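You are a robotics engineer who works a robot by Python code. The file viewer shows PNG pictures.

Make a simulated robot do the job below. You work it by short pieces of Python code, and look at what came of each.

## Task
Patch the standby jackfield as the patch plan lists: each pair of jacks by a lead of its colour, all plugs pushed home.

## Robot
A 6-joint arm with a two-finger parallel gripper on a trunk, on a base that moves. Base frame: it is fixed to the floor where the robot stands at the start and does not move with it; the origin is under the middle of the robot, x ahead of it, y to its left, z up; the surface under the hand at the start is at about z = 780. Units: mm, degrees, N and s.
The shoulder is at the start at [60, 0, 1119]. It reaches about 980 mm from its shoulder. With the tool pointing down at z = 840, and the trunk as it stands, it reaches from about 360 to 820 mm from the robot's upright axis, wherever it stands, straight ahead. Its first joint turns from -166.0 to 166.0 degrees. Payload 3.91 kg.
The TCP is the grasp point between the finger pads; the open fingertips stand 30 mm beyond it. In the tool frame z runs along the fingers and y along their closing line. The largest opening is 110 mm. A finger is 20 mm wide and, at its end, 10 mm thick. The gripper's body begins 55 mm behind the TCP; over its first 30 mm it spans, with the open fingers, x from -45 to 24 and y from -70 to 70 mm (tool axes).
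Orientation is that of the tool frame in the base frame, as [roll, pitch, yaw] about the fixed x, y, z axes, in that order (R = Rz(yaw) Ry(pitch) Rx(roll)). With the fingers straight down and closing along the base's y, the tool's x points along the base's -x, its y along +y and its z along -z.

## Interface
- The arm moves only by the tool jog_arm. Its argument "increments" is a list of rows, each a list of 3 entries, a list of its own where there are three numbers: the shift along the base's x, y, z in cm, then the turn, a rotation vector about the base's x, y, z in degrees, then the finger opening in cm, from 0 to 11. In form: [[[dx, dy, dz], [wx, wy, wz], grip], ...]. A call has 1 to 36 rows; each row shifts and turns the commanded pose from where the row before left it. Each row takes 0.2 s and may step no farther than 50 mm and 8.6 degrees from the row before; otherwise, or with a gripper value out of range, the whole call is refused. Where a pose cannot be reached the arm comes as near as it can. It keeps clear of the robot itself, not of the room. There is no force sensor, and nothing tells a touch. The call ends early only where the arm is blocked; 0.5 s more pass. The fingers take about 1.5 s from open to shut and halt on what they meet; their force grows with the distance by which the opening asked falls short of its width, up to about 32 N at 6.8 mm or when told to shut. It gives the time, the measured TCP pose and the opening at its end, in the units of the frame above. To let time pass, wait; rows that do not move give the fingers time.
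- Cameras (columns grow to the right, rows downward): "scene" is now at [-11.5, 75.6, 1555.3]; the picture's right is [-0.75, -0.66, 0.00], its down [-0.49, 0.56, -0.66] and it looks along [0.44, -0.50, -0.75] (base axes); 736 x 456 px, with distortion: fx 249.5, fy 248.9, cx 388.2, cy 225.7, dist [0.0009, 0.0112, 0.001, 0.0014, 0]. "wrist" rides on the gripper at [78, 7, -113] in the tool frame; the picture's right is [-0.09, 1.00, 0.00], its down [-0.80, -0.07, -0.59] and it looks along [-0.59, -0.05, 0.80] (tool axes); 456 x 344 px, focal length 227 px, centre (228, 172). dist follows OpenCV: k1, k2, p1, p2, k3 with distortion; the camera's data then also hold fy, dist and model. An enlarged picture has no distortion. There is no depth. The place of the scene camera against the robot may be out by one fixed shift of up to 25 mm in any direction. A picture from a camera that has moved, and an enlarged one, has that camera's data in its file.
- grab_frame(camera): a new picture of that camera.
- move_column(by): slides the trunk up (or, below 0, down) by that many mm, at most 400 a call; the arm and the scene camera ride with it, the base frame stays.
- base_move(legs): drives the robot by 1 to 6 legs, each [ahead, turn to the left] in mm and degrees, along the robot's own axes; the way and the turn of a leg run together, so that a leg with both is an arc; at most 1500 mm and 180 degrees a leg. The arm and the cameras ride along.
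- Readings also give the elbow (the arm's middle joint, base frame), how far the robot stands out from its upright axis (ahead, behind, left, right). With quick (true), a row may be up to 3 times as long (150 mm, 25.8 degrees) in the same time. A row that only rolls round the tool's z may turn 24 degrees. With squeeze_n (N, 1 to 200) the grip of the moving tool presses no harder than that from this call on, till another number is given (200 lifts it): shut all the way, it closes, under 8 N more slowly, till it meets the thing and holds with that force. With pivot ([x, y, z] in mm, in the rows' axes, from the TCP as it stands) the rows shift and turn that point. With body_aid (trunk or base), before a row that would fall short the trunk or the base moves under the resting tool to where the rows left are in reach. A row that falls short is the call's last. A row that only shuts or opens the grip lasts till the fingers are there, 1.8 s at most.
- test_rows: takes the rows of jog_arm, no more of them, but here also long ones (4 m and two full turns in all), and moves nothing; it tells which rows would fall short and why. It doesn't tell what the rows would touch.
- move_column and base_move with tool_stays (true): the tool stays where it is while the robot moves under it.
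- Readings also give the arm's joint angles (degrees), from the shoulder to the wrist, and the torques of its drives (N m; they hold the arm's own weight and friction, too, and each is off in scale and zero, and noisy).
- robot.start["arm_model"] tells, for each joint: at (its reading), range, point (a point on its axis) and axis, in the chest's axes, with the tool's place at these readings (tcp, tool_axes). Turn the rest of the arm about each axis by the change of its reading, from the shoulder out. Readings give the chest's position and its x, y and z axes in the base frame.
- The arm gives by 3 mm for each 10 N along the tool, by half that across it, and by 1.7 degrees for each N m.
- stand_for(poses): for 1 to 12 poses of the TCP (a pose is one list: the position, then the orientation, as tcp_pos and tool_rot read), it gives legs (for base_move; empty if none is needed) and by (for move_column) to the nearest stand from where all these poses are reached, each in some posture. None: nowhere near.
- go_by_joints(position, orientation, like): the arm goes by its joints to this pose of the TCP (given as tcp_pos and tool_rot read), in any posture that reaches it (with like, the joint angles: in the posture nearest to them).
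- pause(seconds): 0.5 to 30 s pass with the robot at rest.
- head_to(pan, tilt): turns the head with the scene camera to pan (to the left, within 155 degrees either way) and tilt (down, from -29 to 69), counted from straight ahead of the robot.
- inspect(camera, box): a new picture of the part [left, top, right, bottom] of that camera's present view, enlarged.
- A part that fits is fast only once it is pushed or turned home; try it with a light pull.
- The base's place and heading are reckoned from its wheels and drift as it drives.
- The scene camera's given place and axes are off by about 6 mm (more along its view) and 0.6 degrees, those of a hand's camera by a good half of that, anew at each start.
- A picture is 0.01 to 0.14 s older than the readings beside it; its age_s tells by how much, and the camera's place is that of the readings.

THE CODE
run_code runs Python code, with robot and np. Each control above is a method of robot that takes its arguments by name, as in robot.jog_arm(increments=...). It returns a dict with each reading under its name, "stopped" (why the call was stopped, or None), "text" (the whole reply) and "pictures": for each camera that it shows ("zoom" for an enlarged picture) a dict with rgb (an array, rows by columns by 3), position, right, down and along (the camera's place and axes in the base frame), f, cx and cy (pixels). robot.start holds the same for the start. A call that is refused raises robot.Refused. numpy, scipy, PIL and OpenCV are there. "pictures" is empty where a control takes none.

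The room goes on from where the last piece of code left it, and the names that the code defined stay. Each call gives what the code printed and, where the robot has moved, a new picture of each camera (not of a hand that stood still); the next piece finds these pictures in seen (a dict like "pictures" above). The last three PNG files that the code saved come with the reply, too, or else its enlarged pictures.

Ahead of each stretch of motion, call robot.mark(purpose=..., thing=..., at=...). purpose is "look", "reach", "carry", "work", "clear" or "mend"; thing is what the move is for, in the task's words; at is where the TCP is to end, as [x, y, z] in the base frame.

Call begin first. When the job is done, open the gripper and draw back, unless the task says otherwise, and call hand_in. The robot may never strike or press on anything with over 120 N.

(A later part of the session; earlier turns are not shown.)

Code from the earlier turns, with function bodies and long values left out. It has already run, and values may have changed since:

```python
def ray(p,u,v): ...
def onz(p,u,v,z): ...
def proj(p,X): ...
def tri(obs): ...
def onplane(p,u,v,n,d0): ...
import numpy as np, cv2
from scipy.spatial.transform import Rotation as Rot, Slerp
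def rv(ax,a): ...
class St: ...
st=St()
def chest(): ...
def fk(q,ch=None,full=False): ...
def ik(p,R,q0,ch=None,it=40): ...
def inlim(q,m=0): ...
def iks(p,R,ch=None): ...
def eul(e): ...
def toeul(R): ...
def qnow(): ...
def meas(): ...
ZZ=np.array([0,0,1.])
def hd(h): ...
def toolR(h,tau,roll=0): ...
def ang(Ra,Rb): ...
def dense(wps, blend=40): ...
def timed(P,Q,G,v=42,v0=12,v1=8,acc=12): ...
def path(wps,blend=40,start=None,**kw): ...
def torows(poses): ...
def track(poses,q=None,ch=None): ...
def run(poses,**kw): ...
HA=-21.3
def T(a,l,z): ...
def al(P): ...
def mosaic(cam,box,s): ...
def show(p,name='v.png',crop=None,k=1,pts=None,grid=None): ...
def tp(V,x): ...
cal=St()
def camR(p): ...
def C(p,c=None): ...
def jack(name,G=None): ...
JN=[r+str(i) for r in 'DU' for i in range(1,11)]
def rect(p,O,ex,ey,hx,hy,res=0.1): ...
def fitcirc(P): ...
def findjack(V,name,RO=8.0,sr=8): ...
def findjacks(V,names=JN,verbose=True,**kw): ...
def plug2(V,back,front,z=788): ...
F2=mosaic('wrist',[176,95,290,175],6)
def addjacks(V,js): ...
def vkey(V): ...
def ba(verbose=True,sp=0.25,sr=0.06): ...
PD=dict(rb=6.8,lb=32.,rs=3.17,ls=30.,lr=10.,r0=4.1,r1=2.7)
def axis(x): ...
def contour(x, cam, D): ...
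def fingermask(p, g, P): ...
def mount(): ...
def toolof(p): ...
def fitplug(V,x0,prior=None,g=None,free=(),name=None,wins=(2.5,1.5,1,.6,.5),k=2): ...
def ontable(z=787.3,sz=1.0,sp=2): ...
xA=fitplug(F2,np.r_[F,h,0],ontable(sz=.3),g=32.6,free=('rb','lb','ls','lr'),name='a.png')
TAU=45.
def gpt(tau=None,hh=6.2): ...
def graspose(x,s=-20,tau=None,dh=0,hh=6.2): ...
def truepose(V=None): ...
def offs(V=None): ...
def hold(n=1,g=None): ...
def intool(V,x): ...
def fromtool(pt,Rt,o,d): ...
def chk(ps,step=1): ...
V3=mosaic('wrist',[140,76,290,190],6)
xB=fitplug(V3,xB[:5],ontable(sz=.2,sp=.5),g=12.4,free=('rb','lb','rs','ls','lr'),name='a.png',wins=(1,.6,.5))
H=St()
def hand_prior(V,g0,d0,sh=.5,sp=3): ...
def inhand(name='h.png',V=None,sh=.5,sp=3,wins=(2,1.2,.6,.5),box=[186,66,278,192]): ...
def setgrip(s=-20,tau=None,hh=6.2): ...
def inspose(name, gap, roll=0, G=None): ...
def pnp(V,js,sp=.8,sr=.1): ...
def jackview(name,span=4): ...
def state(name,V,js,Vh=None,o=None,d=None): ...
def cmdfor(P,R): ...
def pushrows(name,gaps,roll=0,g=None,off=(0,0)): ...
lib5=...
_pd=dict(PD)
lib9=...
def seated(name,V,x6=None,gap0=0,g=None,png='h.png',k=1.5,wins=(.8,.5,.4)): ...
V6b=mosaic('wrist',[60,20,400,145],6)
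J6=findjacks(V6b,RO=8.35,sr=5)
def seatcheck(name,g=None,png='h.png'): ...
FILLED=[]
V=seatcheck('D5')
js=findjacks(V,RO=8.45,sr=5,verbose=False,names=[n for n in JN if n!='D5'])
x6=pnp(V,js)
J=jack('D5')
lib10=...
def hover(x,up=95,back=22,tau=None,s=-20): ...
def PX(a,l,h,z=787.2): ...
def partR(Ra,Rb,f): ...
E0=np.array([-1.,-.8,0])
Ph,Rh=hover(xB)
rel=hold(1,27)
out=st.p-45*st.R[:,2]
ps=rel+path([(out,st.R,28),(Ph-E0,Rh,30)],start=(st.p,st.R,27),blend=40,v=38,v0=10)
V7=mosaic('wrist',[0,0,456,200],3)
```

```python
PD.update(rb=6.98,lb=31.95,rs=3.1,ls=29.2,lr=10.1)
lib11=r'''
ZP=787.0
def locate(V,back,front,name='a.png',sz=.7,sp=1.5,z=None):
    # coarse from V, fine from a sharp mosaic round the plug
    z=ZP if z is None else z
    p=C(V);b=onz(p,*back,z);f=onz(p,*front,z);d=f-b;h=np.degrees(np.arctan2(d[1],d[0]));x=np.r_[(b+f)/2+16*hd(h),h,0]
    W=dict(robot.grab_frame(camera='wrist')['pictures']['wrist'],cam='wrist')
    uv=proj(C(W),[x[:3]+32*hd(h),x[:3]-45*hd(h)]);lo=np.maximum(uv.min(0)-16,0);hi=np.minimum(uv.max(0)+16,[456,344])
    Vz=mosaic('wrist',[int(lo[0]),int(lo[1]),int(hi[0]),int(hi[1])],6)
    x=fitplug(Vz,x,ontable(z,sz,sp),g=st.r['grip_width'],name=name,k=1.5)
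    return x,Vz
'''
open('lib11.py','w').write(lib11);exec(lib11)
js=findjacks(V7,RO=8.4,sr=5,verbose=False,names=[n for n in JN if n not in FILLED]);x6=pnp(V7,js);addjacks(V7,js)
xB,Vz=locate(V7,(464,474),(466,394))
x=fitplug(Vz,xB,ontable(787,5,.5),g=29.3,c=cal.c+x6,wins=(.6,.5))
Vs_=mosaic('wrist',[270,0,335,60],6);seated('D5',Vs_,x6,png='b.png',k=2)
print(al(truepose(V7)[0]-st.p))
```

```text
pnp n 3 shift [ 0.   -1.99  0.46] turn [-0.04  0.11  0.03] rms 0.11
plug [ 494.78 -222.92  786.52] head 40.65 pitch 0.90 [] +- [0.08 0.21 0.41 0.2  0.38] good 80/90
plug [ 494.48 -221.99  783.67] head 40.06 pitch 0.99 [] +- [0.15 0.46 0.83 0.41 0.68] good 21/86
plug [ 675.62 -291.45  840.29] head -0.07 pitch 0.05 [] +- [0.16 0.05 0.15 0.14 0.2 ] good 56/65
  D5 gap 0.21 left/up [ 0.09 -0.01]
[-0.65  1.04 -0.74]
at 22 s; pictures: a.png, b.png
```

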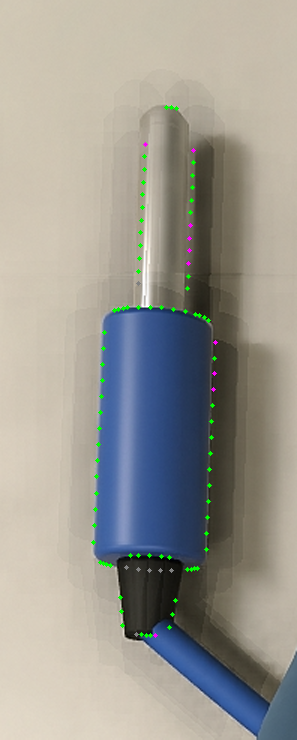

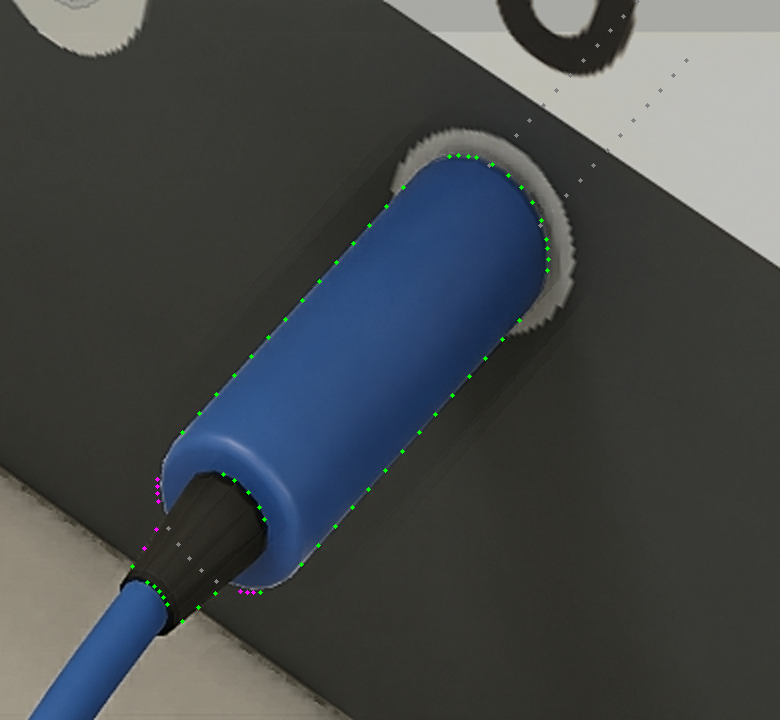

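```python
lib12=r'''
E0=np.array([-1.07,-.6,0])
_mosaic=mosaic
def fuse(p):
    Rt,pt=toolof(C(p));a=(pt+p['tcp'])/2;c=p['cmd'][0]+E0
    est=.55*a+.45*c if np.linalg.norm(a-c)<2.5 else a
    p['given']=p['position'].copy();p['position']=p['position']+est-pt
    return p
def mosaic(cam,box,s):
    p=_mosaic(cam,box,s)
    return fuse(p) if cam=='wrist' else p
def grasp(x,Vz,thing,s=-20,tau=None,dh=0,g=28,hh=6.2,via=None):
    P,R=graspose(x,s,tau,dh,hh);e,Re=offs(Vz);Pc=P-e;Rc=Re.T@R
    ps=path((via or [])+[(Pc+32*ZZ-3*hd(x[3]),Rc,g),(Pc,Rc,g)],blend=30,v=34,v1=5,acc=9);chk(ps)
    robot.mark(purpose='reach',thing=thing,at=list(P))
    r=run(ps+[(Pc,Rc,g),(Pc,Rc,0)])
    setgrip(s,tau,hh)
    V,o,d=inhand(sh=.5,sp=1.5);H.V=V;H.o,H.d=o,d
    Rt,pt=toolof(C(V));print(' plug z',(pt+Rt@(o+s*d))[2],'true-target',al(pt-P))
    H.g=o+s*d
def carry(name,via,thing,gap=38,roll=0,v=38,blend=40,dry=False,**kw):
    P,R=inspose(name,gap,roll);Pc=P-E0
    ps=path(via+[(Pc-25*hd(cal.G[3])+2*ZZ,R),(Pc,R)],blend=blend,v=v,v0=10,v1=6,**kw);Qs=chk(ps)
    if dry:
        for (p_,R_,g_),q in zip(ps,Qs): print(al(p_+R_@(H.o+30*H.d)),al(p_-205*R_[:,2]),np.round(q))
        return ps
    robot.mark(purpose='carry',thing=thing,at=list(P));return run(ps)
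def align(name):
    V=mosaic('wrist',[0,0,456,105],4)
    js=findjacks(V,[n for n in JN if n not in FILLED],verbose=False,RO=8.4,sr=5)
    Vh,o,d=inhand(box=[186,56,278,192],sh=.4,sp=3);H.o,H.d=o,d
    state(name,V,js);show(Vh,'b.png');H.Va=V;H.js=js
def push(name,thing,roll=0,over=3.5,off=(0,-.3)):
    robot.mark(purpose='work',thing=thing,at=list(inspose(name,0,roll)[0]))
    g0=st.gap
    gaps=[x for x in (35,31.5,28,23,16,9,4,0) if x<g0-1]+[-over*.6,-over]
    r=run(pushrows(name,gaps,roll,off=off))
    return seatcheck(name)
'''
open('lib12.py','w').write(lib12);exec(lib12)
xB,Vz=locate(fuse(V7),(464,474),(466,394))
grasp(xB,Vz,'blue lead plug for RADIO 3')
P,R=inspose('U7',38)
ps=carry('U7',[(st.p+60*ZZ,partR(st.R,R,.1)),(P-75*hd(HA)+20*hd(HA+90),partR(st.R,R,.85))],'blue plug to RADIO 3',dry=True,blend=60)
```

```text
plug [ 494.3  -224.46  787.04] head 41.18 pitch 1.44 [] +- [0.07 0.18 0.36 0.18 0.36] good 69/89
rows 8 ikerr 0.00 inlim True min|q6| 47 maxdq [0.5  1.79 4.32 4.44 2.38 5.09] qend [ 71.27  56.92 110.36  76.38  46.54  17.69]
t 24.1 tcp [346.7, -401.9, 807.8] err [-1.4 -2.  -0.9] [ 0.16 -0.5   0.34] grip 12.5 q [ 71.6  57.1 110.1  75.9  47.1  17.6]
plug [ 493.97 -224.21  787.09] head 41.84 pitch 1.67 [] +- [0.06 0.04 0.17 0.07 0.24] good 59/64
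 in hand: front [ 8.81 -0.17 38.73] tilt 46.28 yaw -0.28 tip [30.49 -0.32 59.46] change of tip [ 0.75 -0.32 -1.51]
 plug z 786.510173559875 true-target [ 0.24  0.18 -0.61]
rows 11 ikerr 0.00 inlim True min|q6| 29 maxdq [1.86 3.65 4.22 2.36 3.83 6.47] qend [65.53 47.35 95.92 85.9  28.8  59.71]
[ 517.62 -204.48  797.57] [ 359.83 -340.24  963.52] [ 71.  55. 111.  76.  47.  19.]
[ 518.67 -205.75  818.5 ] [ 357.59 -337.41  984.6 ] [ 71.  52. 113.  77.  46.  21.]
[ 528.9  -223.07  845.85] [ 357.49 -340.27 1012.43] [ 71.  49. 114.  78.  46.  25.]
[ 543.09 -248.67  868.32] [ 360.52 -346.54 1035.54] [ 72.  46. 113.  80.  44.  30.]
[ 557.93 -277.04  882.57] [ 366.36 -354.49 1050.42] [ 72.  45. 112.  83.  42.  34.]
[ 572.18 -305.75  896.58] [ 373.87 -361.92 1065.07] [ 72.  44. 110.  85.  40.  39.]
[ 591.04 -334.21  908.91] [ 388.32 -368.5  1078.02] [ 71.  43. 108.  87.  37.  44.]
[ 619.64 -360.24  917.5 ] [ 414.95 -373.74 1087.18] [ 69.  44. 104.  88.  33.  51.]
[ 646.12 -374.12  919.43] [ 441.26 -375.93 1089.42] [67. 46. 99. 88. 30. 56.]
[ 663.08 -376.5   918.61] [ 458.26 -376.23 1088.66] [66. 47. 97. 86. 29. 59.]
[ 668.79 -376.49  918.16] [ 463.96 -376.22 1088.2 ] [66. 47. 96. 86. 29. 60.]
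at 24 s; pictures: scene, wrist, a.png, h.png
```

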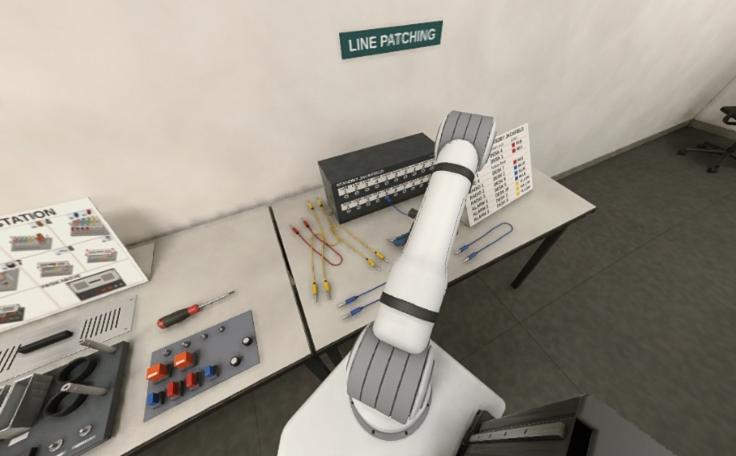

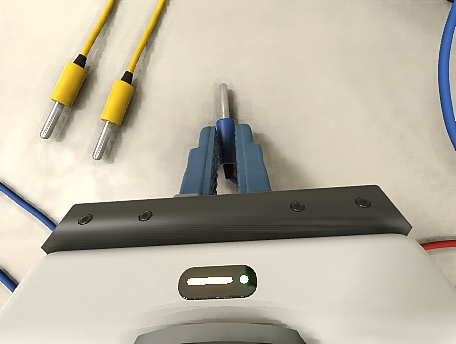

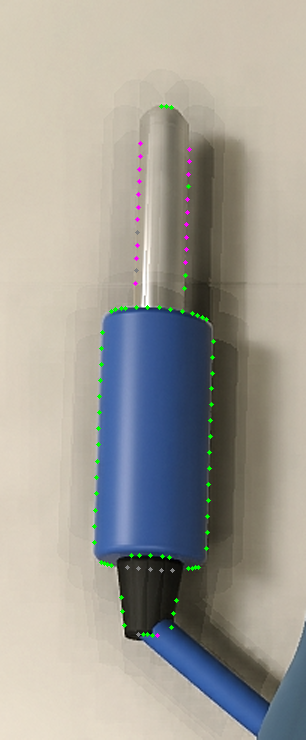

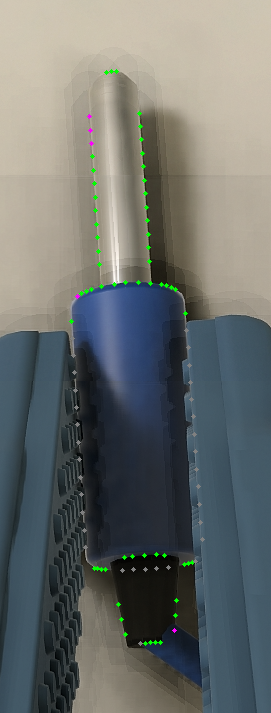

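```python
Rt,pt=toolof(C(H.V));x0=fromtool(pt,Rt,H.o,H.d)
flat=lambda x:[x[4]/.05]
x=fitplug(H.V,x0,flat,g=12.5,free=('ls',),wins=(1,.6,.5))
x=fitplug(V3,np.r_[T(580.2,-323.9,787.3),HA+42.7,0],flat,g=12.4,free=('ls',),wins=(1,.6,.5))
x=fitplug(V3,np.r_[T(550.5,-293.4,787.3),HA+44.5,0],flat,g=12.4,free=('ls',),wins=(1,.6,.5))
x=fitplug(Vz,xB,flat,g=29,free=('ls',),wins=(1,.6,.5))
x=fitplug(F2,xA[:5],flat,g=32,free=('ls',),wins=(1,.6,.5))
```

```text
plug [ 493.84 -224.34  787.16] head 41.93 pitch 0.02 [29.83] +- [0.06 0.04 0.2  0.07 0.05 0.11] good 59/65
plug [ 580.25 -323.79  786.83] head 42.73 pitch 0.00 [29.3] +- [0.05 0.04 0.18 0.07 0.05 0.09] good 56/63
plug [ 550.4  -292.99  786.29] head 44.34 pitch -0.01 [28.69] +- [0.03 0.07 0.17 0.09 0.05 0.09] good 71/82
plug [ 494.16 -224.5   786.9 ] head 41.74 pitch 0.01 [29.78] +- [0.07 0.21 0.44 0.13 0.05 0.13] good 69/89
plug [ 580.94 -324.74  786.39] head 43.12 pitch 0.00 [29.37] +- [0.11 0.06 0.45 0.11 0.05 0.13] good 84/92
at 24 s; pictures: none, as the robot has not moved
```

```python
lib13=r'''
def seatgrip(V,s,pitch=0):
    Rt,pt=toolof(C(V));PD['ls']=29.3
    hp=hand_prior(V,H.g,H.d,.6,50)
    x=fitplug(V,fromtool(pt,Rt,H.o,H.d),lambda x:hp(x)+[(x[4]-pitch)/.1,(x[5]-29.3)/1.],g=st.r['grip_width'],free=('ls',),name='h.png',k=1,wins=(2,1.2,.6,.5))
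    PD['ls']=x[5];H.o,H.d=intool(V,x);H.g=H.o+s*H.d;H.V=V
    print(' in hand',H.o,H.d,'grip point',H.g,'plug z %.1f'%x[2],'ls %.2f'%x[5])
def grasp(x,Vz,thing,s=-20,tau=None,dh=0,g=28,hh=6.2,via=None,pitch=0):
    P,R=graspose(x,s,tau,dh,hh);e,Re=offs(Vz);Pc=P-e;Rc=Re.T@R
    ps=path((via or [])+[(Pc+32*ZZ-3*hd(x[3]),Rc,g),(Pc,Rc,g)],blend=30,v=34,v1=5,acc=9);chk(ps)
    robot.mark(purpose='reach',thing=thing,at=list(P))
    r=run(ps+[(Pc,Rc,g),(Pc,Rc,0)])
    setgrip(s,tau,hh)
    seatgrip(mosaic('wrist',[186,66,278,192],6),s,pitch)
'''
open('lib13.py','w').write(lib13);exec(lib13)
seatgrip(H.V,-20)
P,R=inspose('U7',38)
carry('U7',[(st.p+60*ZZ,partR(st.R,R,.1)),(P-75*hd(HA)+20*hd(HA+90),partR(st.R,R,.85))],'blue plug to RADIO 3',blend=60)
align('U7')
```

```text
plug [ 493.86 -224.32  787.1 ] head 41.91 pitch 0.10 [29.81] +- [0.06 0.05 0.2  0.07 0.18 0.13] good 59/65
 in hand [ 8.7  -0.17 38.61] [ 0.7  -0.01  0.71] grip point [-5.36 -0.04 24.4 ] plug z 787.1 ls 29.81
rows 11 ikerr 0.00 inlim True min|q6| 30 maxdq [1.86 3.6  4.08 2.75 3.73 5.66] qend [65.82 47.55 96.6  90.01 29.74 55.54]
t 26.8 tcp [425.5, -572.1, 939.0] err [-1.6 -1.4 -0.1] [ 0.22 -0.2  -0.07] grip 12.5 q [66.1 47.6 96.6 89.9 30.1 55.6]
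plug [ 637.95 -377.55  917.96] head -0.28 pitch 0.36 [] +- [0.09 0.04 0.22 0.07 0.28] good 52/65
 in hand: front [ 8.66 -0.08 38.5 ] tilt 44.95 yaw -0.06 tip [29.85 -0.11 59.73] change of tip [ 0.05  0.25 -0.21]
 pnp n 7 shift [ 0.38 -0.2   0.03] turn [ 0.01  0.01 -0.05] rms 0.06
 jacks ['U4', 'U5', 'U6', 'U7', 'U8', 'U9', 'U10']
 tip vs jack (in,left,up) [-7.65 -0.44  0.04] front [-37.65  -0.25  -0.16] axis yaw -0.35 pitch 0.38 true-cmd [-0.36 -1.17 -0.29] [ 0.25 -0.13 -0.05]
at 27 s; pictures: scene, wrist, h.png, b.png
```

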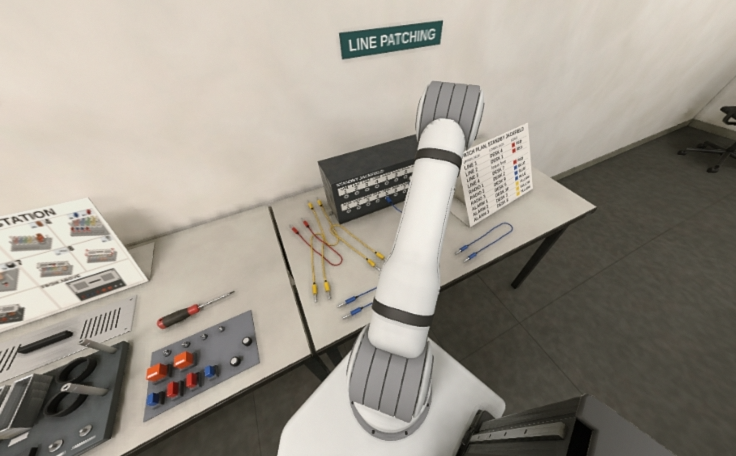

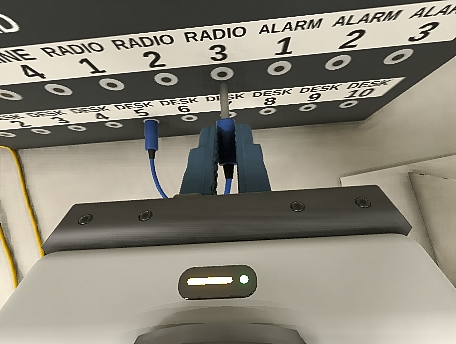

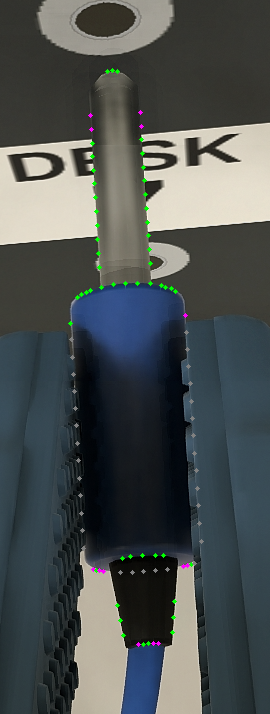

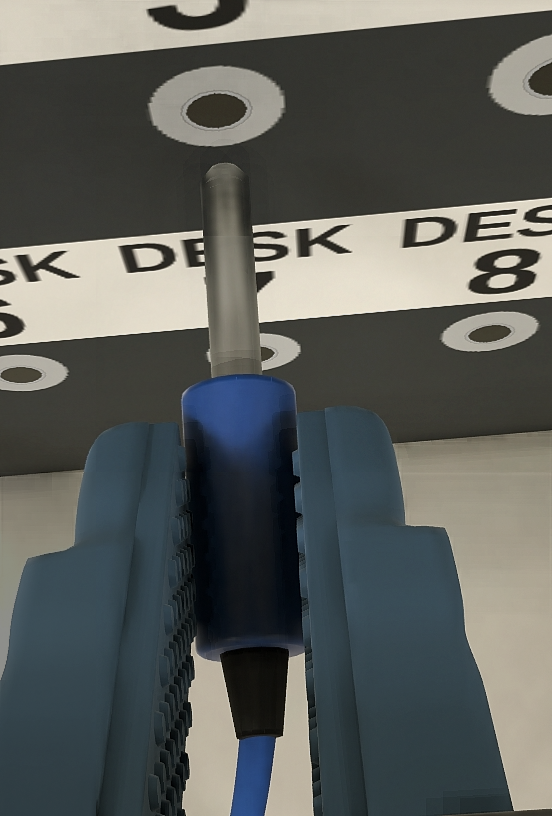

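```python
addjacks(H.Va,H.js)
V=push('U7','push blue plug into RADIO 3')
```

```text
t 29.3 tcp [460.9, -585.8, 938.9] err [-4.7 -0.3 -0.3] [0.08 0.1  0.08] grip 12.5 q [63.4 50.2 90.3 84.2 28.2 63.7]
 pnp n 8 shift [-0.21 -0.05  0.85] turn [-0.08  0.08  0.05] rms 0.14
plug [ 675.49 -377.4   918.21] head 0.19 pitch 1.35 [] +- [0.06 0.08 0.13 0.14 0.48] good 38/38
  U7 gap 0.51 left/up [0.02 0.05]
  true-cmd [-4.37 -1.19  0.32] torques [-4.7, -24.33, 0.15, -10.05, 0.9, 1.01, -0.01]
at 29 s; pictures: scene, wrist, h.png
```

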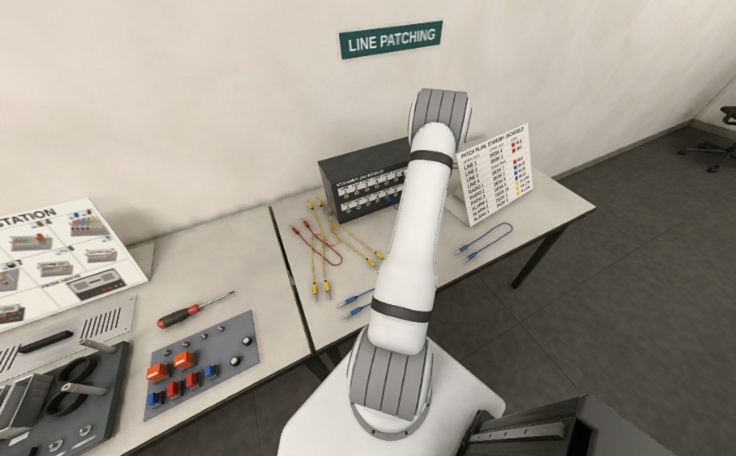

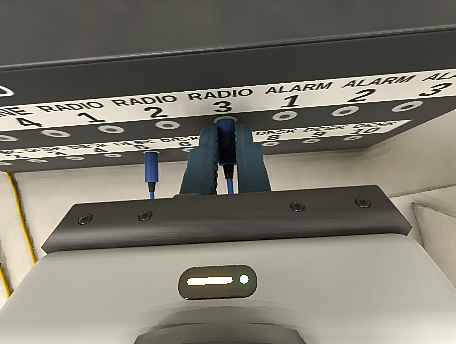

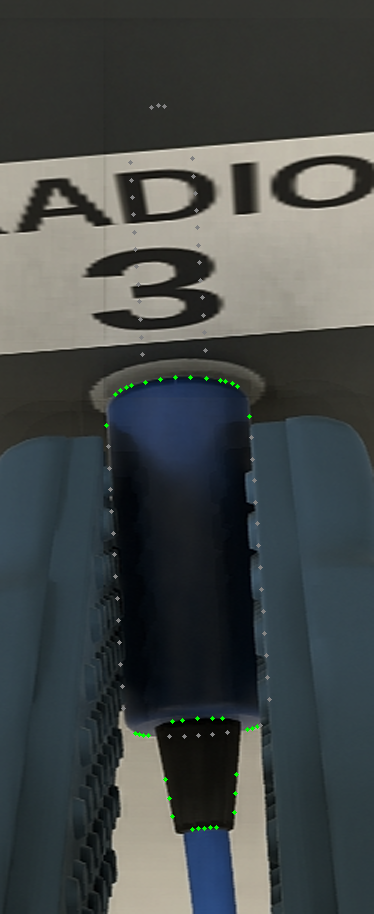

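```python
r=run([(st.p+2*hd(HA),st.R,0)])
V=seatcheck('U7')
```

```text
t 29.6 tcp [461.7, -586.8, 939.5] err [-5.8 -0.6  0.3] [0.11 0.19 0.08] grip 12.5 q [63.3 50.3 90.1 83.9 28.1 64.1]
 pnp n 8 shift [0.06 0.01 0.63] turn [-0.03  0.01  0.01] rms 0.11
plug [ 676.62 -377.38  918.2 ] head 0.13 pitch 1.61 [] +- [0.07 0.09 0.13 0.15 0.5 ] good 38/38
  U7 gap -0.62 left/up [0.04 0.04]
  true-cmd [-5.2  -1.13  0.26] torques [-6.59, -24.47, 0.22, -10.93, 0.98, 1.35, 0.0]
at 30 s; pictures: scene, wrist, h.png
```

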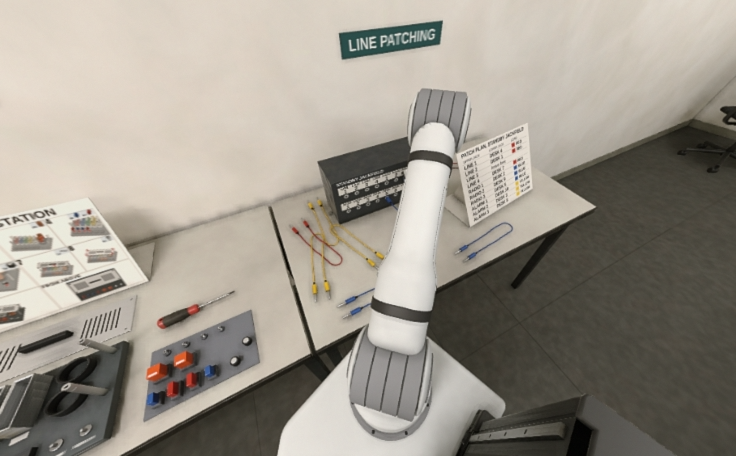

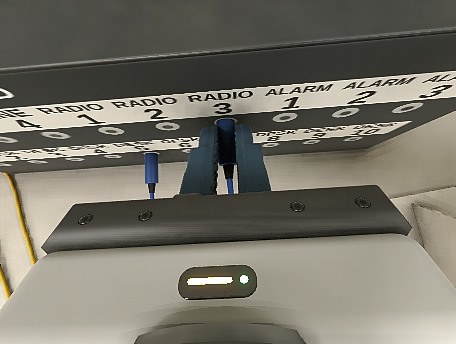

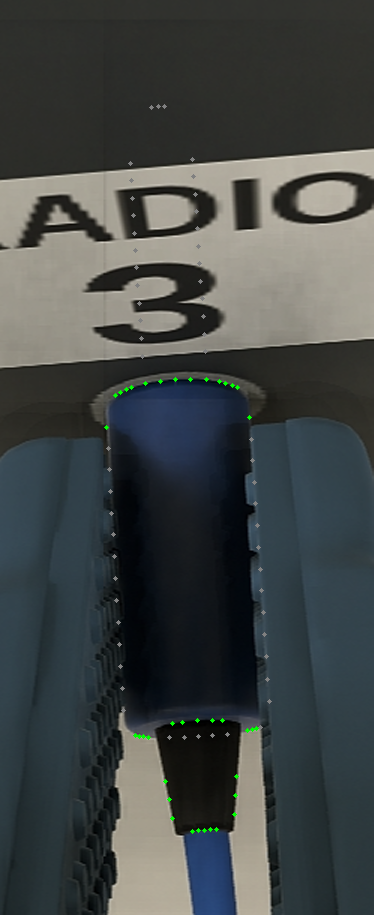

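```python
r=run([(st.p+1.5*hd(HA),st.R,0)])
V=seatcheck('U7')
```

```text
t 29.9 tcp [461.8, -586.8, 939.6] err [-7.1 -0.   0.4] [ 0.11  0.19 -0.02] grip 12.5 q [63.2 50.3 90.  83.7 28.1 64.3]
 pnp n 8 shift [0.06 0.07 0.65] turn [-0.04  0.01  0.01] rms 0.08
plug [ 676.63 -377.37  918.17] head 0.09 pitch 1.56 [] +- [0.07 0.09 0.12 0.15 0.49] good 38/38
  U7 gap -0.62 left/up [0.05 0.01]
  true-cmd [-6.68 -1.1   0.31] torques [-7.62, -24.97, 0.23, -11.55, 1.14, 1.43, 0.01]
at 30 s; pictures: scene, wrist, h.png
```

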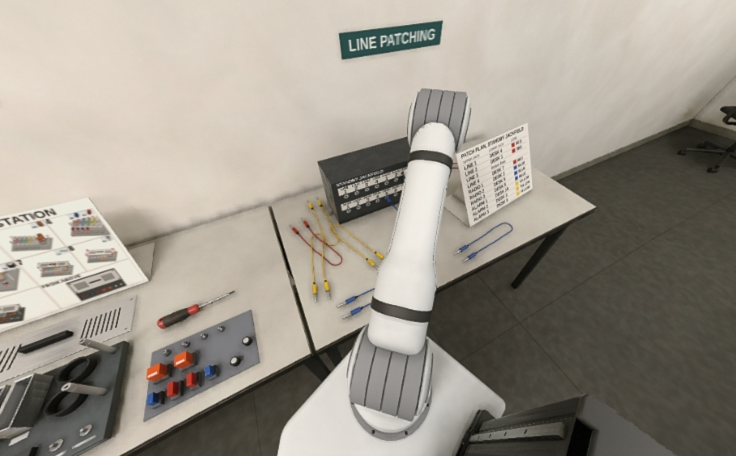

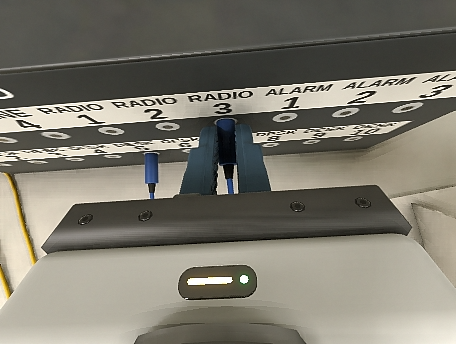

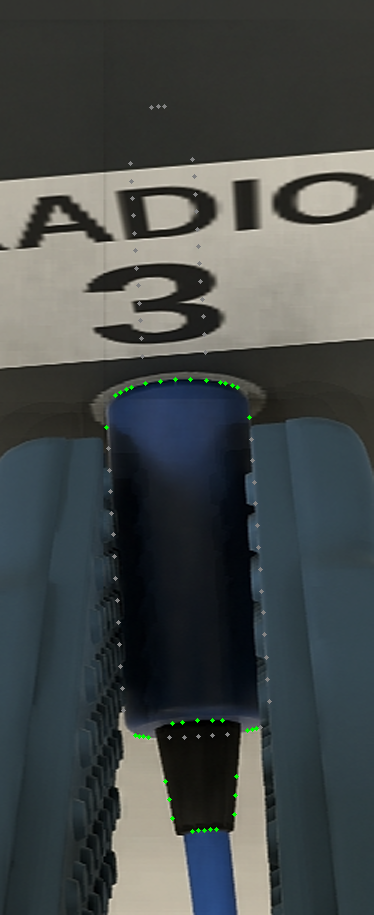

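```python
FILLED.append('U7')
lib14=r'''
def release(name,thing,g=27,back=5.5):
    p=st.p-back*hd(cal.G[3])
    return [(p,st.R,0),(p,st.R,g)],(p,st.R,g)
def push(name,thing,roll=0,over=6.5,off=(0,-.2)):
    robot.mark(purpose='work',thing=thing,at=list(inspose(name,0,roll)[0]))
    g0=st.gap
    gaps=[x for x in (35,31.5,28,23,16,9,3) if x<g0-1]+[-1.5,-over+2,-over]
    r=run(pushrows(name,gaps,roll,off=off))
    return seatcheck(name)
'''
open('lib14.py','w').write(lib14);exec(lib14)
rel,s0=release('U7','')
setgrip(-21)
P,R=inspose('D5',0.2);Pc=P-E0
ps=rel+path([(s0[0]-40*s0[1][:,2],s0[1],27),(Pc+50*ZZ-30*hd(HA),R,27),(Pc+20*ZZ-3*hd(HA),R,27),(Pc,R,27)],start=s0,blend=30,v=32,v0=10,v1=5,acc=9)
chk(ps)
robot.mark(purpose='mend',thing='blue plug in DESK 5, 0.8 mm short of home',at=list(P))
r=run(ps)
Vv=mosaic('wrist',[0,0,456,200],3);show(Vv,'v.png',grid=100)
```

```text
rows 11 ikerr 0.00 inlim True min|q6| 27 maxdq [1.97 2.82 4.73 8.57 0.64 7.86] qend [ 56.49  53.98 100.21 117.29  27.33  33.22]
t 33.0 tcp [490.5, -503.7, 861.4] err [-1.4  0.1 -1. ] [-0.17 -0.25 -0.09] grip 27.5 q [ 56.8  54.  100.5 118.   27.8  32.3]
at 33 s; pictures: scene, wrist, v.png
```

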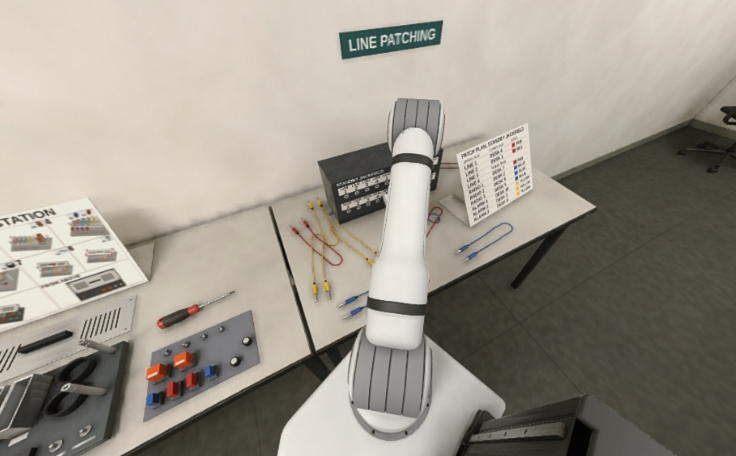

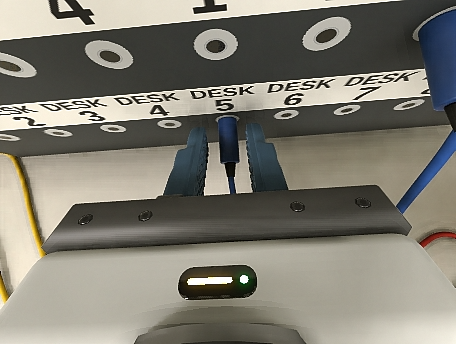

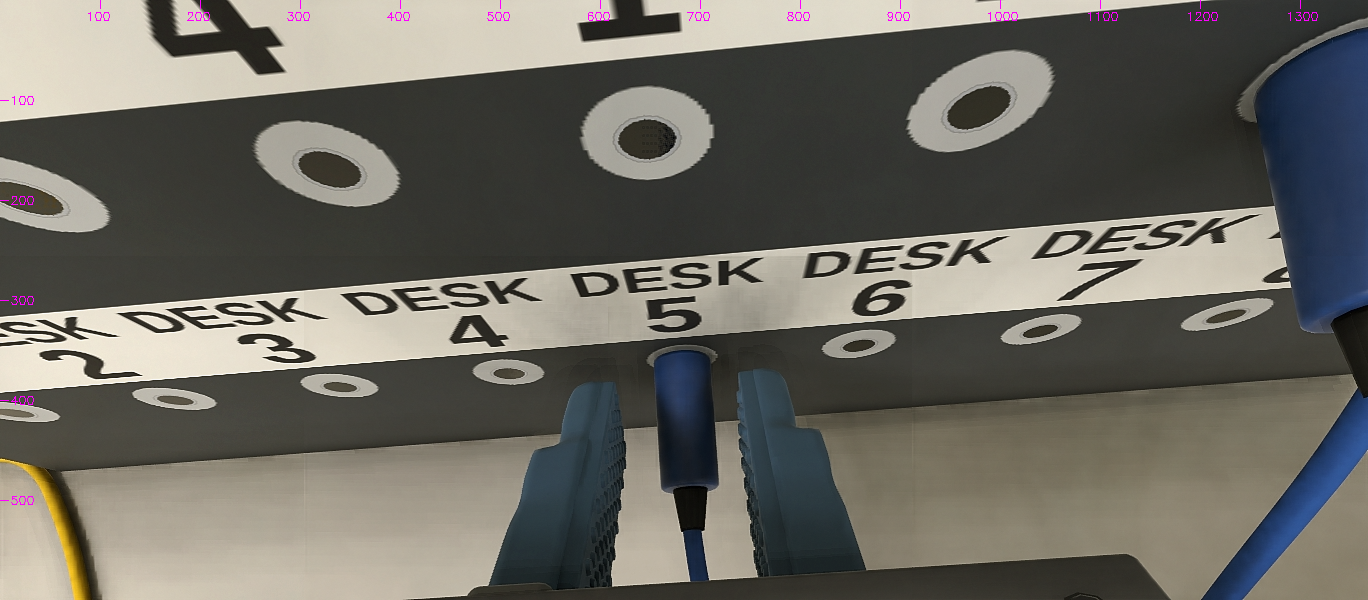

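```python
p0=st.p.copy()
r=run([(p0,st.R,0),(p0+3.5*hd(HA),st.R,0),(p0+6.5*hd(HA),st.R,0)])
V=seatcheck('D5')
S=mosaic('scene',[330,170,530,320],4);show(S,'s.png',grid=100)
```

```text
t 34.1 tcp [492.1, -505.0, 862.2] err [-5.8  1.1 -0.2] [ 0.04  0.31 -0.18] grip 12.3 q [ 56.6  54.  100.  116.9  27.   33.7]
 pnp n 7 shift [-0.29 -0.84  0.47] turn [-0.    0.1  -0.07] rms 0.07
plug [ 676.33 -291.31  840.27] head -0.51 pitch 0.60 [] +- [0.07 0.09 0.12 0.16 0.46] good 38/38
  D5 gap -0.50 left/up [ 0.23 -0.03]
  true-cmd [-6.11 -0.5  -0.32] torques [-4.43, -25.69, 0.26, -9.7, 0.66, 2.32, -0.09]
at 34 s; pictures: scene, wrist, h.png, s.png
```

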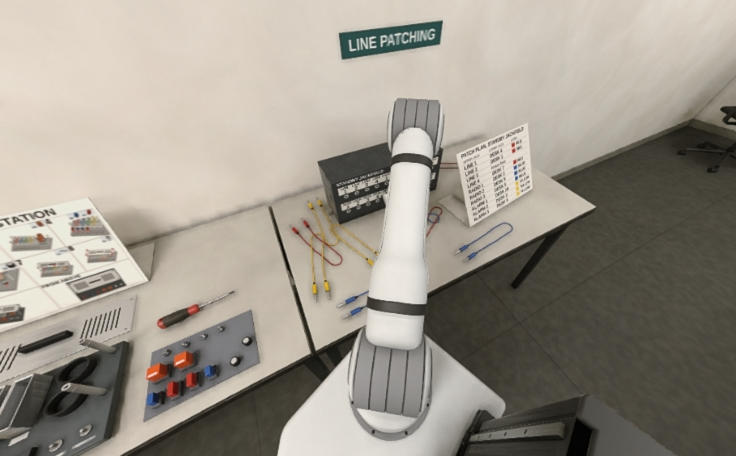

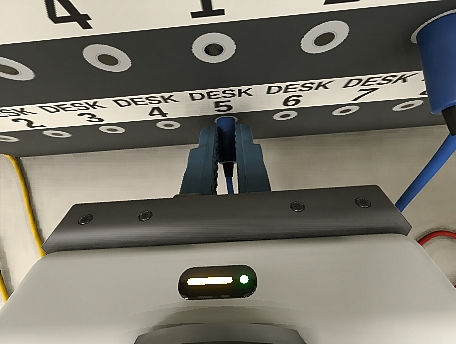

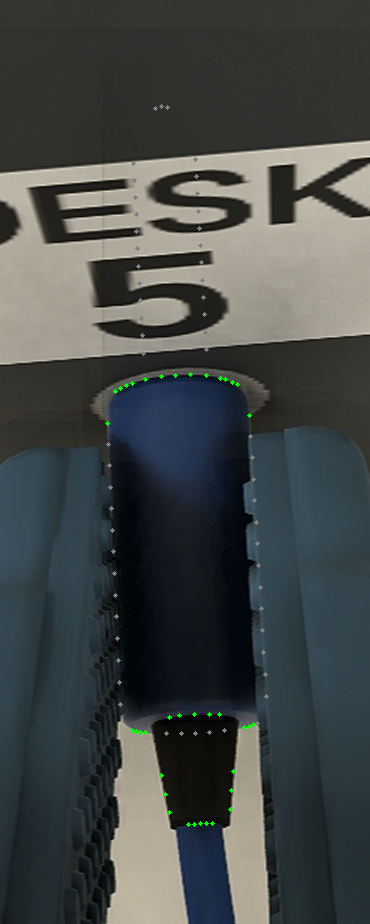

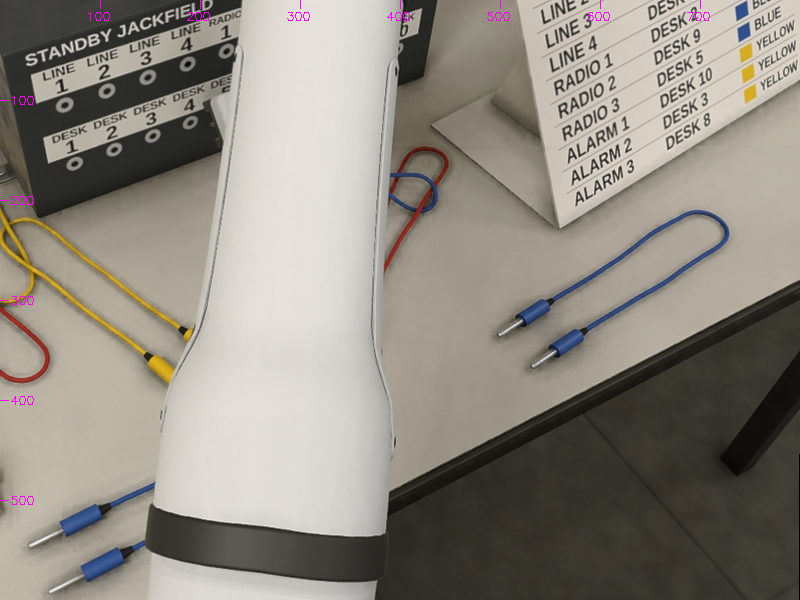

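```python
lib15=r'''
def grid3(p0,u,v,step=12):
    nu=int(np.linalg.norm(u)/step)+2;nv=int(np.linalg.norm(v)/step)+2
    return (p0+np.linspace(0,1,nu)[:,None,None]*u+np.linspace(0,1,nv)[None,:,None]*v).reshape(-1,3)
def obstacles():
    J=jack('D1');a=hd(cal.G[3]);l=hd(cal.G[3]+90);W=lambda A,L,Z:J+(A-675.5)*a+(L+119.8)*l+(Z-J[2])*ZZ
    O={}
    c=W(676,-75,780);u=W(676,-556,780)-c;h=218*ZZ;dp=145*a
    O['box']=np.vstack([grid3(c,u,h),grid3(c+h,u,dp),grid3(c,dp,h),grid3(c+u,dp,h)])
    O['card']=np.vstack([grid3(W(410,-538,781),W(462,-965,781)-W(410,-538,781),W(558,-518,1046)-W(410,-538,781))])
    O['wall']=grid3(W(935,400,780),W(935,-1200,780)-W(935,400,780),700*ZZ,25)
    if FILLED:O['plugs']=np.vstack([jack(n)-a*s for n in FILLED for s in (5,15,25,33,42)])
    return O
def sdbox(X,lo,hi):
    c=(np.array(lo)+hi)/2;e=(np.array(hi)-np.array(lo))/2;q=np.abs(X-c)-e
    return np.linalg.norm(np.maximum(q,0),axis=1)+np.minimum(q.max(1),0)
def sdcap(X,a,b,r):
    t=np.clip((X-a)@(b-a)/((b-a)@(b-a)+1e-9),0,1);return np.linalg.norm(X-a-t[:,None]*(b-a),axis=1)-r
def clear(ps,Qs=None,ch=None,q0=None,verbose=True):
    if Qs is None:Qs,_=track(ps,q0,ch)
    O=obstacles();best={}
    for i,((p,R,g),q) in enumerate(zip(ps,Qs)):
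        _,_,pts,_=fk(q,ch,True);w=p-205*R[:,2]
        for n,X in O.items():
            Y=(X-p)@R
            d=dict(finger=min(sdbox(Y*[1,s,1],[-10,g/2,-55],[10,g/2+16,30]).min() for s in(-1,1)),body=sdbox(Y,[-45,-60,-125],[26,60,-55]).min(),cam=sdbox(Y,[40,-25,-150],[103,35,-98]).min(),
                   wrist=sdcap(X,p-140*R[:,2],w,60).min(),fore=sdcap(X,w,pts[2],62).min())
            for k,v in d.items():
                v-=7*(n=='plugs')
                if v<best.get((n,k),(1e9,))[0]:best[(n,k)]=(v,i)
        cs=np.array([[x,y,z] for x in(-45,26) for y in(-60,60) for z in(-125,-55)])@R.T+p;v=cs[:,2].min()-780
        if v<best.get(('table','body'),(1e9,))[0]:best[('table','body')]=(v,i)
    out=sorted((v,k,i) for k,(v,i) in best.items())
    if verbose:print(' clear:',['%s/%s %.0f@%d'%(*k,v,i) for v,k,i in out if v<45])
    return out
def chk(ps):
    Qs,E=track(ps)
    print('rows',len(ps),'ikerr %.2f'%E.max(),'inlim',all(inlim(q,2) for q in Qs),'min|q6| %.0f'%np.abs(Qs[:,4]).min(),'maxdq',np.round(np.abs(np.diff(np.vstack([qnow(),Qs]),axis=0)).max(0)),'qend',np.round(Qs[-1]))
    clear(ps,Qs)
    return Qs
def dump(ps):
    Qs,_=track(ps)
    for i,((p_,R_,g_),q) in enumerate(zip(ps,Qs)): print(i,np.round(al(p_)),np.round(al(p_-205*R_[:,2])),np.round(q))
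def TR(h,tau=None,roll=0): return toolR(HA+h,TAU if tau is None else tau,roll)
'''
open('lib15.py','w').write(lib15);exec(lib15)
rel,s0=release('D5','')
ps=rel+path([(s0[0]-70*s0[1][:,2],s0[1],28),(T(500,-290,960),TR(75),30),(T(440,-305,950),TR(148),30)],start=s0,blend=60,v=44,v0=10)
chk(ps);dump(ps)
```

```text
rows 26 ikerr 0.00 inlim True min|q6| 27 maxdq [ 3.  4.  3. 13.  5.  5.] qend [60. 55. 78. -5. 92. -5.]
 clear: ['plugs/finger -8@0', 'box/finger 6@0', 'plugs/body 22@0', 'box/cam 31@0']
0 [ 642. -291.  862.] [ 497. -291. 1007.] [ 57.  54. 100. 117.  27.  33.]
1 [ 642. -291.  862.] [ 497. -291. 1007.] [ 57.  54. 100. 117.  27.  33.]
2 [ 635. -291.  869.] [ 490. -291. 1014.] [ 57.  53. 102. 117.  28.  33.]
3 [ 620. -291.  885.] [ 475. -291. 1030.] [ 58.  50. 105. 116.  28.  33.]
4 [ 595. -291.  907.] [ 451. -300. 1052.] [ 60.  46. 108. 108.  30.  36.]
5 [ 579. -291.  919.] [ 437. -319. 1064.] [ 63.  45. 108.  96.  35.  40.]
6 [ 570. -291.  924.] [ 432. -337. 1069.] [ 65.  45. 106.  86.  39.  42.]
7 [ 561. -291.  929.] [ 430. -354. 1074.] [ 66.  45. 104.  77.  43.  44.]
8 [ 551. -290.  933.] [ 431. -371. 1078.] [ 68.  46. 102.  69.  48.  45.]
9 [ 542. -290.  938.] [ 433. -385. 1083.] [ 68.  46. 100.  62.  53.  44.]
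10 [ 533. -290.  943.] [ 437. -399. 1088.] [69. 47. 97. 56. 58. 44.]
11 [ 524. -290.  948.] [ 442. -410. 1093.] [69. 48. 94. 50. 63. 42.]
12 [ 514. -290.  953.] [ 449. -420. 1097.] [70. 48. 92. 45. 68. 40.]
13 [ 506. -290.  957.] [ 458. -427. 1102.] [69. 49. 89. 40. 73. 38.]
14 [ 498. -291.  959.] [ 468. -433. 1104.] [69. 50. 86. 36. 77. 35.]
15 [ 491. -292.  959.] [ 480. -437. 1103.] [68. 51. 84. 32. 81. 32.]
16 [ 485. -294.  958.] [ 493. -438. 1102.] [68. 53. 81. 27. 84. 28.]
17 [ 479. -295.  956.] [ 506. -438. 1101.] [67. 54. 79. 23. 87. 24.]
18 [ 473. -297.  955.] [ 518. -435. 1100.] [66. 55. 77. 19. 90. 20.]
19 [ 467. -298.  954.] [ 529. -429. 1099.] [65. 55. 76. 15. 92. 16.]
20 [ 461. -300.  953.] [ 539. -422. 1098.] [64. 56. 75. 10. 93. 11.]
21 [ 454. -301.  952.] [ 548. -412. 1097.] [63. 56. 75.  6. 94.  6.]
22 [ 448. -303.  951.] [ 556. -400. 1096.] [61. 56. 76.  1. 93.  2.]
23 [ 444. -304.  951.] [ 560. -391. 1096.] [61. 55. 77. -2. 93. -2.]
24 [ 441. -305.  950.] [ 562. -384. 1095.] [60. 55. 77. -4. 92. -4.]
25 [ 440. -305.  950.] [ 563. -382. 1095.] [60. 55. 78. -5. 92. -5.]
at 34 s; pictures: none, as the robot has not moved
```

```python
robot.mark(purpose='reach',thing='red lead plug for DESK 4',at=list(T(420,-290,810)))
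r=run(ps)
V8=mosaic('wrist',[0,0,456,200],3);show(V8,'v.png',grid=100)
S=mosaic('scene',[300,150,500,330],5);show(S,'s.png',grid=100)
```

```text
t 39.9 tcp [296.7, -443.9, 950.2] err [-2.5  0.1  0.2] [ 0.29 -0.05 -0.11] grip 29.8 q [60.1 55.1 77.3 -4.5 92.6 -5. ]
at 40 s; pictures: scene, wrist, v.png, s.png
```

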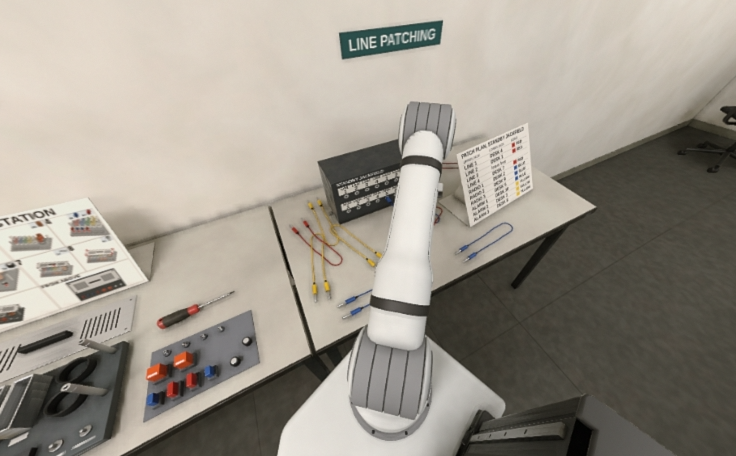

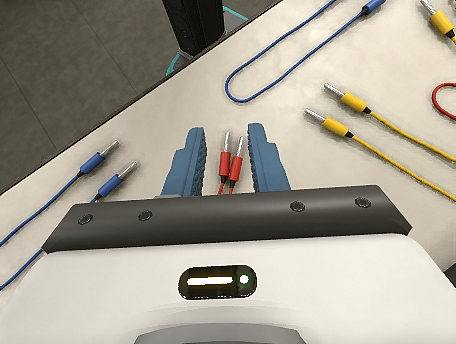

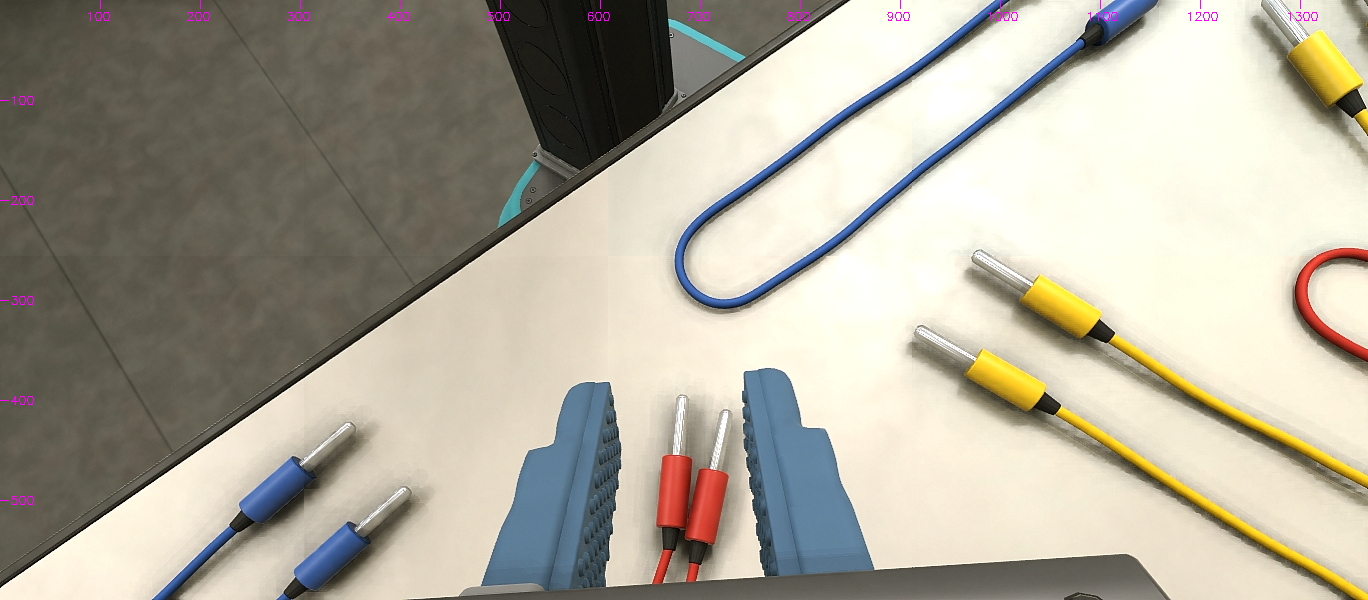

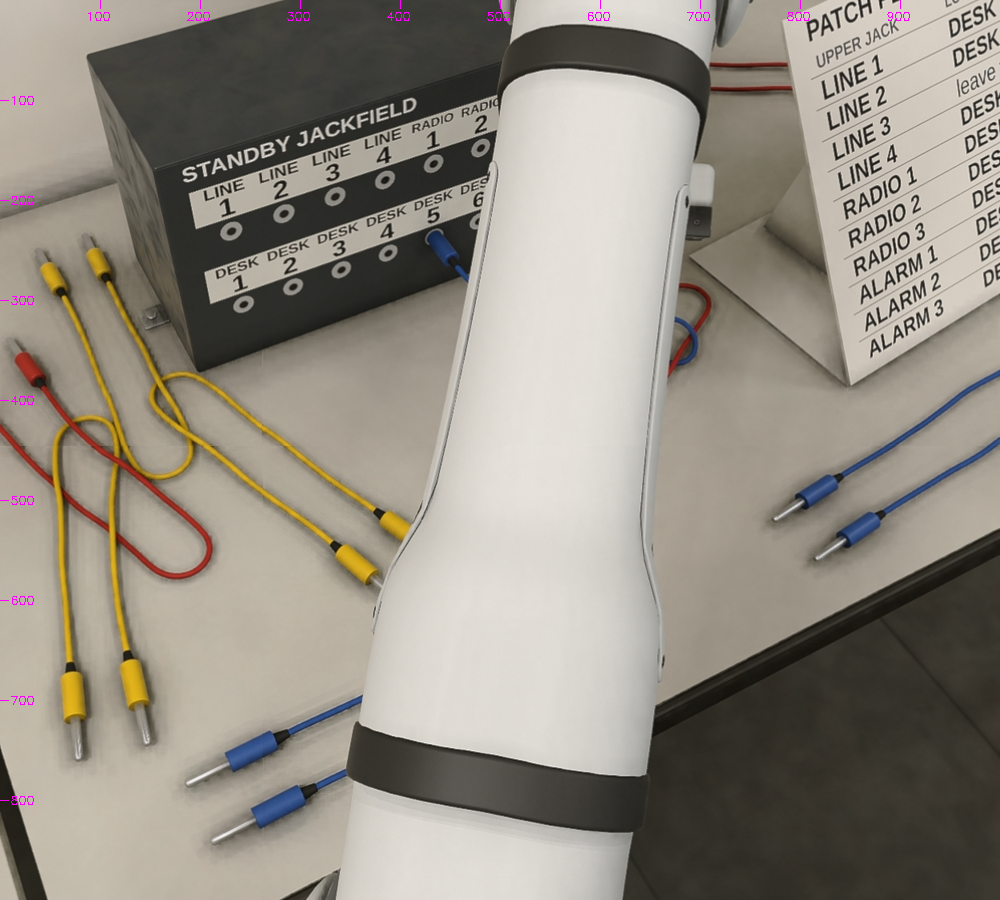

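```python
PD['ls']=29.4
xa,Vz=locate(V8,(671,526),(677,457),name='a.png')
xb,Vz=locate(V8,(701,542),(713,471),name='b.png')
for s in (-32,-20,0,10,20,28):
    print(s,np.linalg.norm(np.cross(xa[:3]+s*axis(xa)-xb[:3],axis(xb))))
Vz2=mosaic('wrist',[190,115,270,200],6);show(Vz2,'c.png',k=1.6)
B2a,_=locate(V8,(248,512),(303,466),name=None);B2b,_=locate(V8,(304,582),(358,531),name=None)
print('edge',al(onz(C(V8),0,585,780)),al(onz(C(V8),848,0,780)))
```

```text
plug [ 396.09 -288.64  786.49] head 139.20 pitch 1.31 [] +- [0.09 0.08 0.45 0.13 0.45] good 88/91
plug [ 411.29 -279.32  786.76] head 132.29 pitch 1.10 [] +- [0.06 0.07 0.4  0.13 0.44] good 85/92
-32 13.670517502049375
-20 15.113517553638092
0 17.519481739385437
10 18.72279380054269
20 19.926272706532263
28 20.889156581215023
plug [ 295.06 -432.17  784.38] head 97.06 pitch -0.82 [] +- [0.54 0.16 0.81 0.45 0.67] good 76/87
plug [ 337.11 -426.65  784.89] head 97.64 pitch -1.47 [] +- [0.44 0.17 0.84 0.36 0.7 ] good 83/86
edge [ 253.53 -583.76  780.  ] [252.69 -79.34 780.  ]
at 40 s; pictures: a.png, b.png, c.png
```

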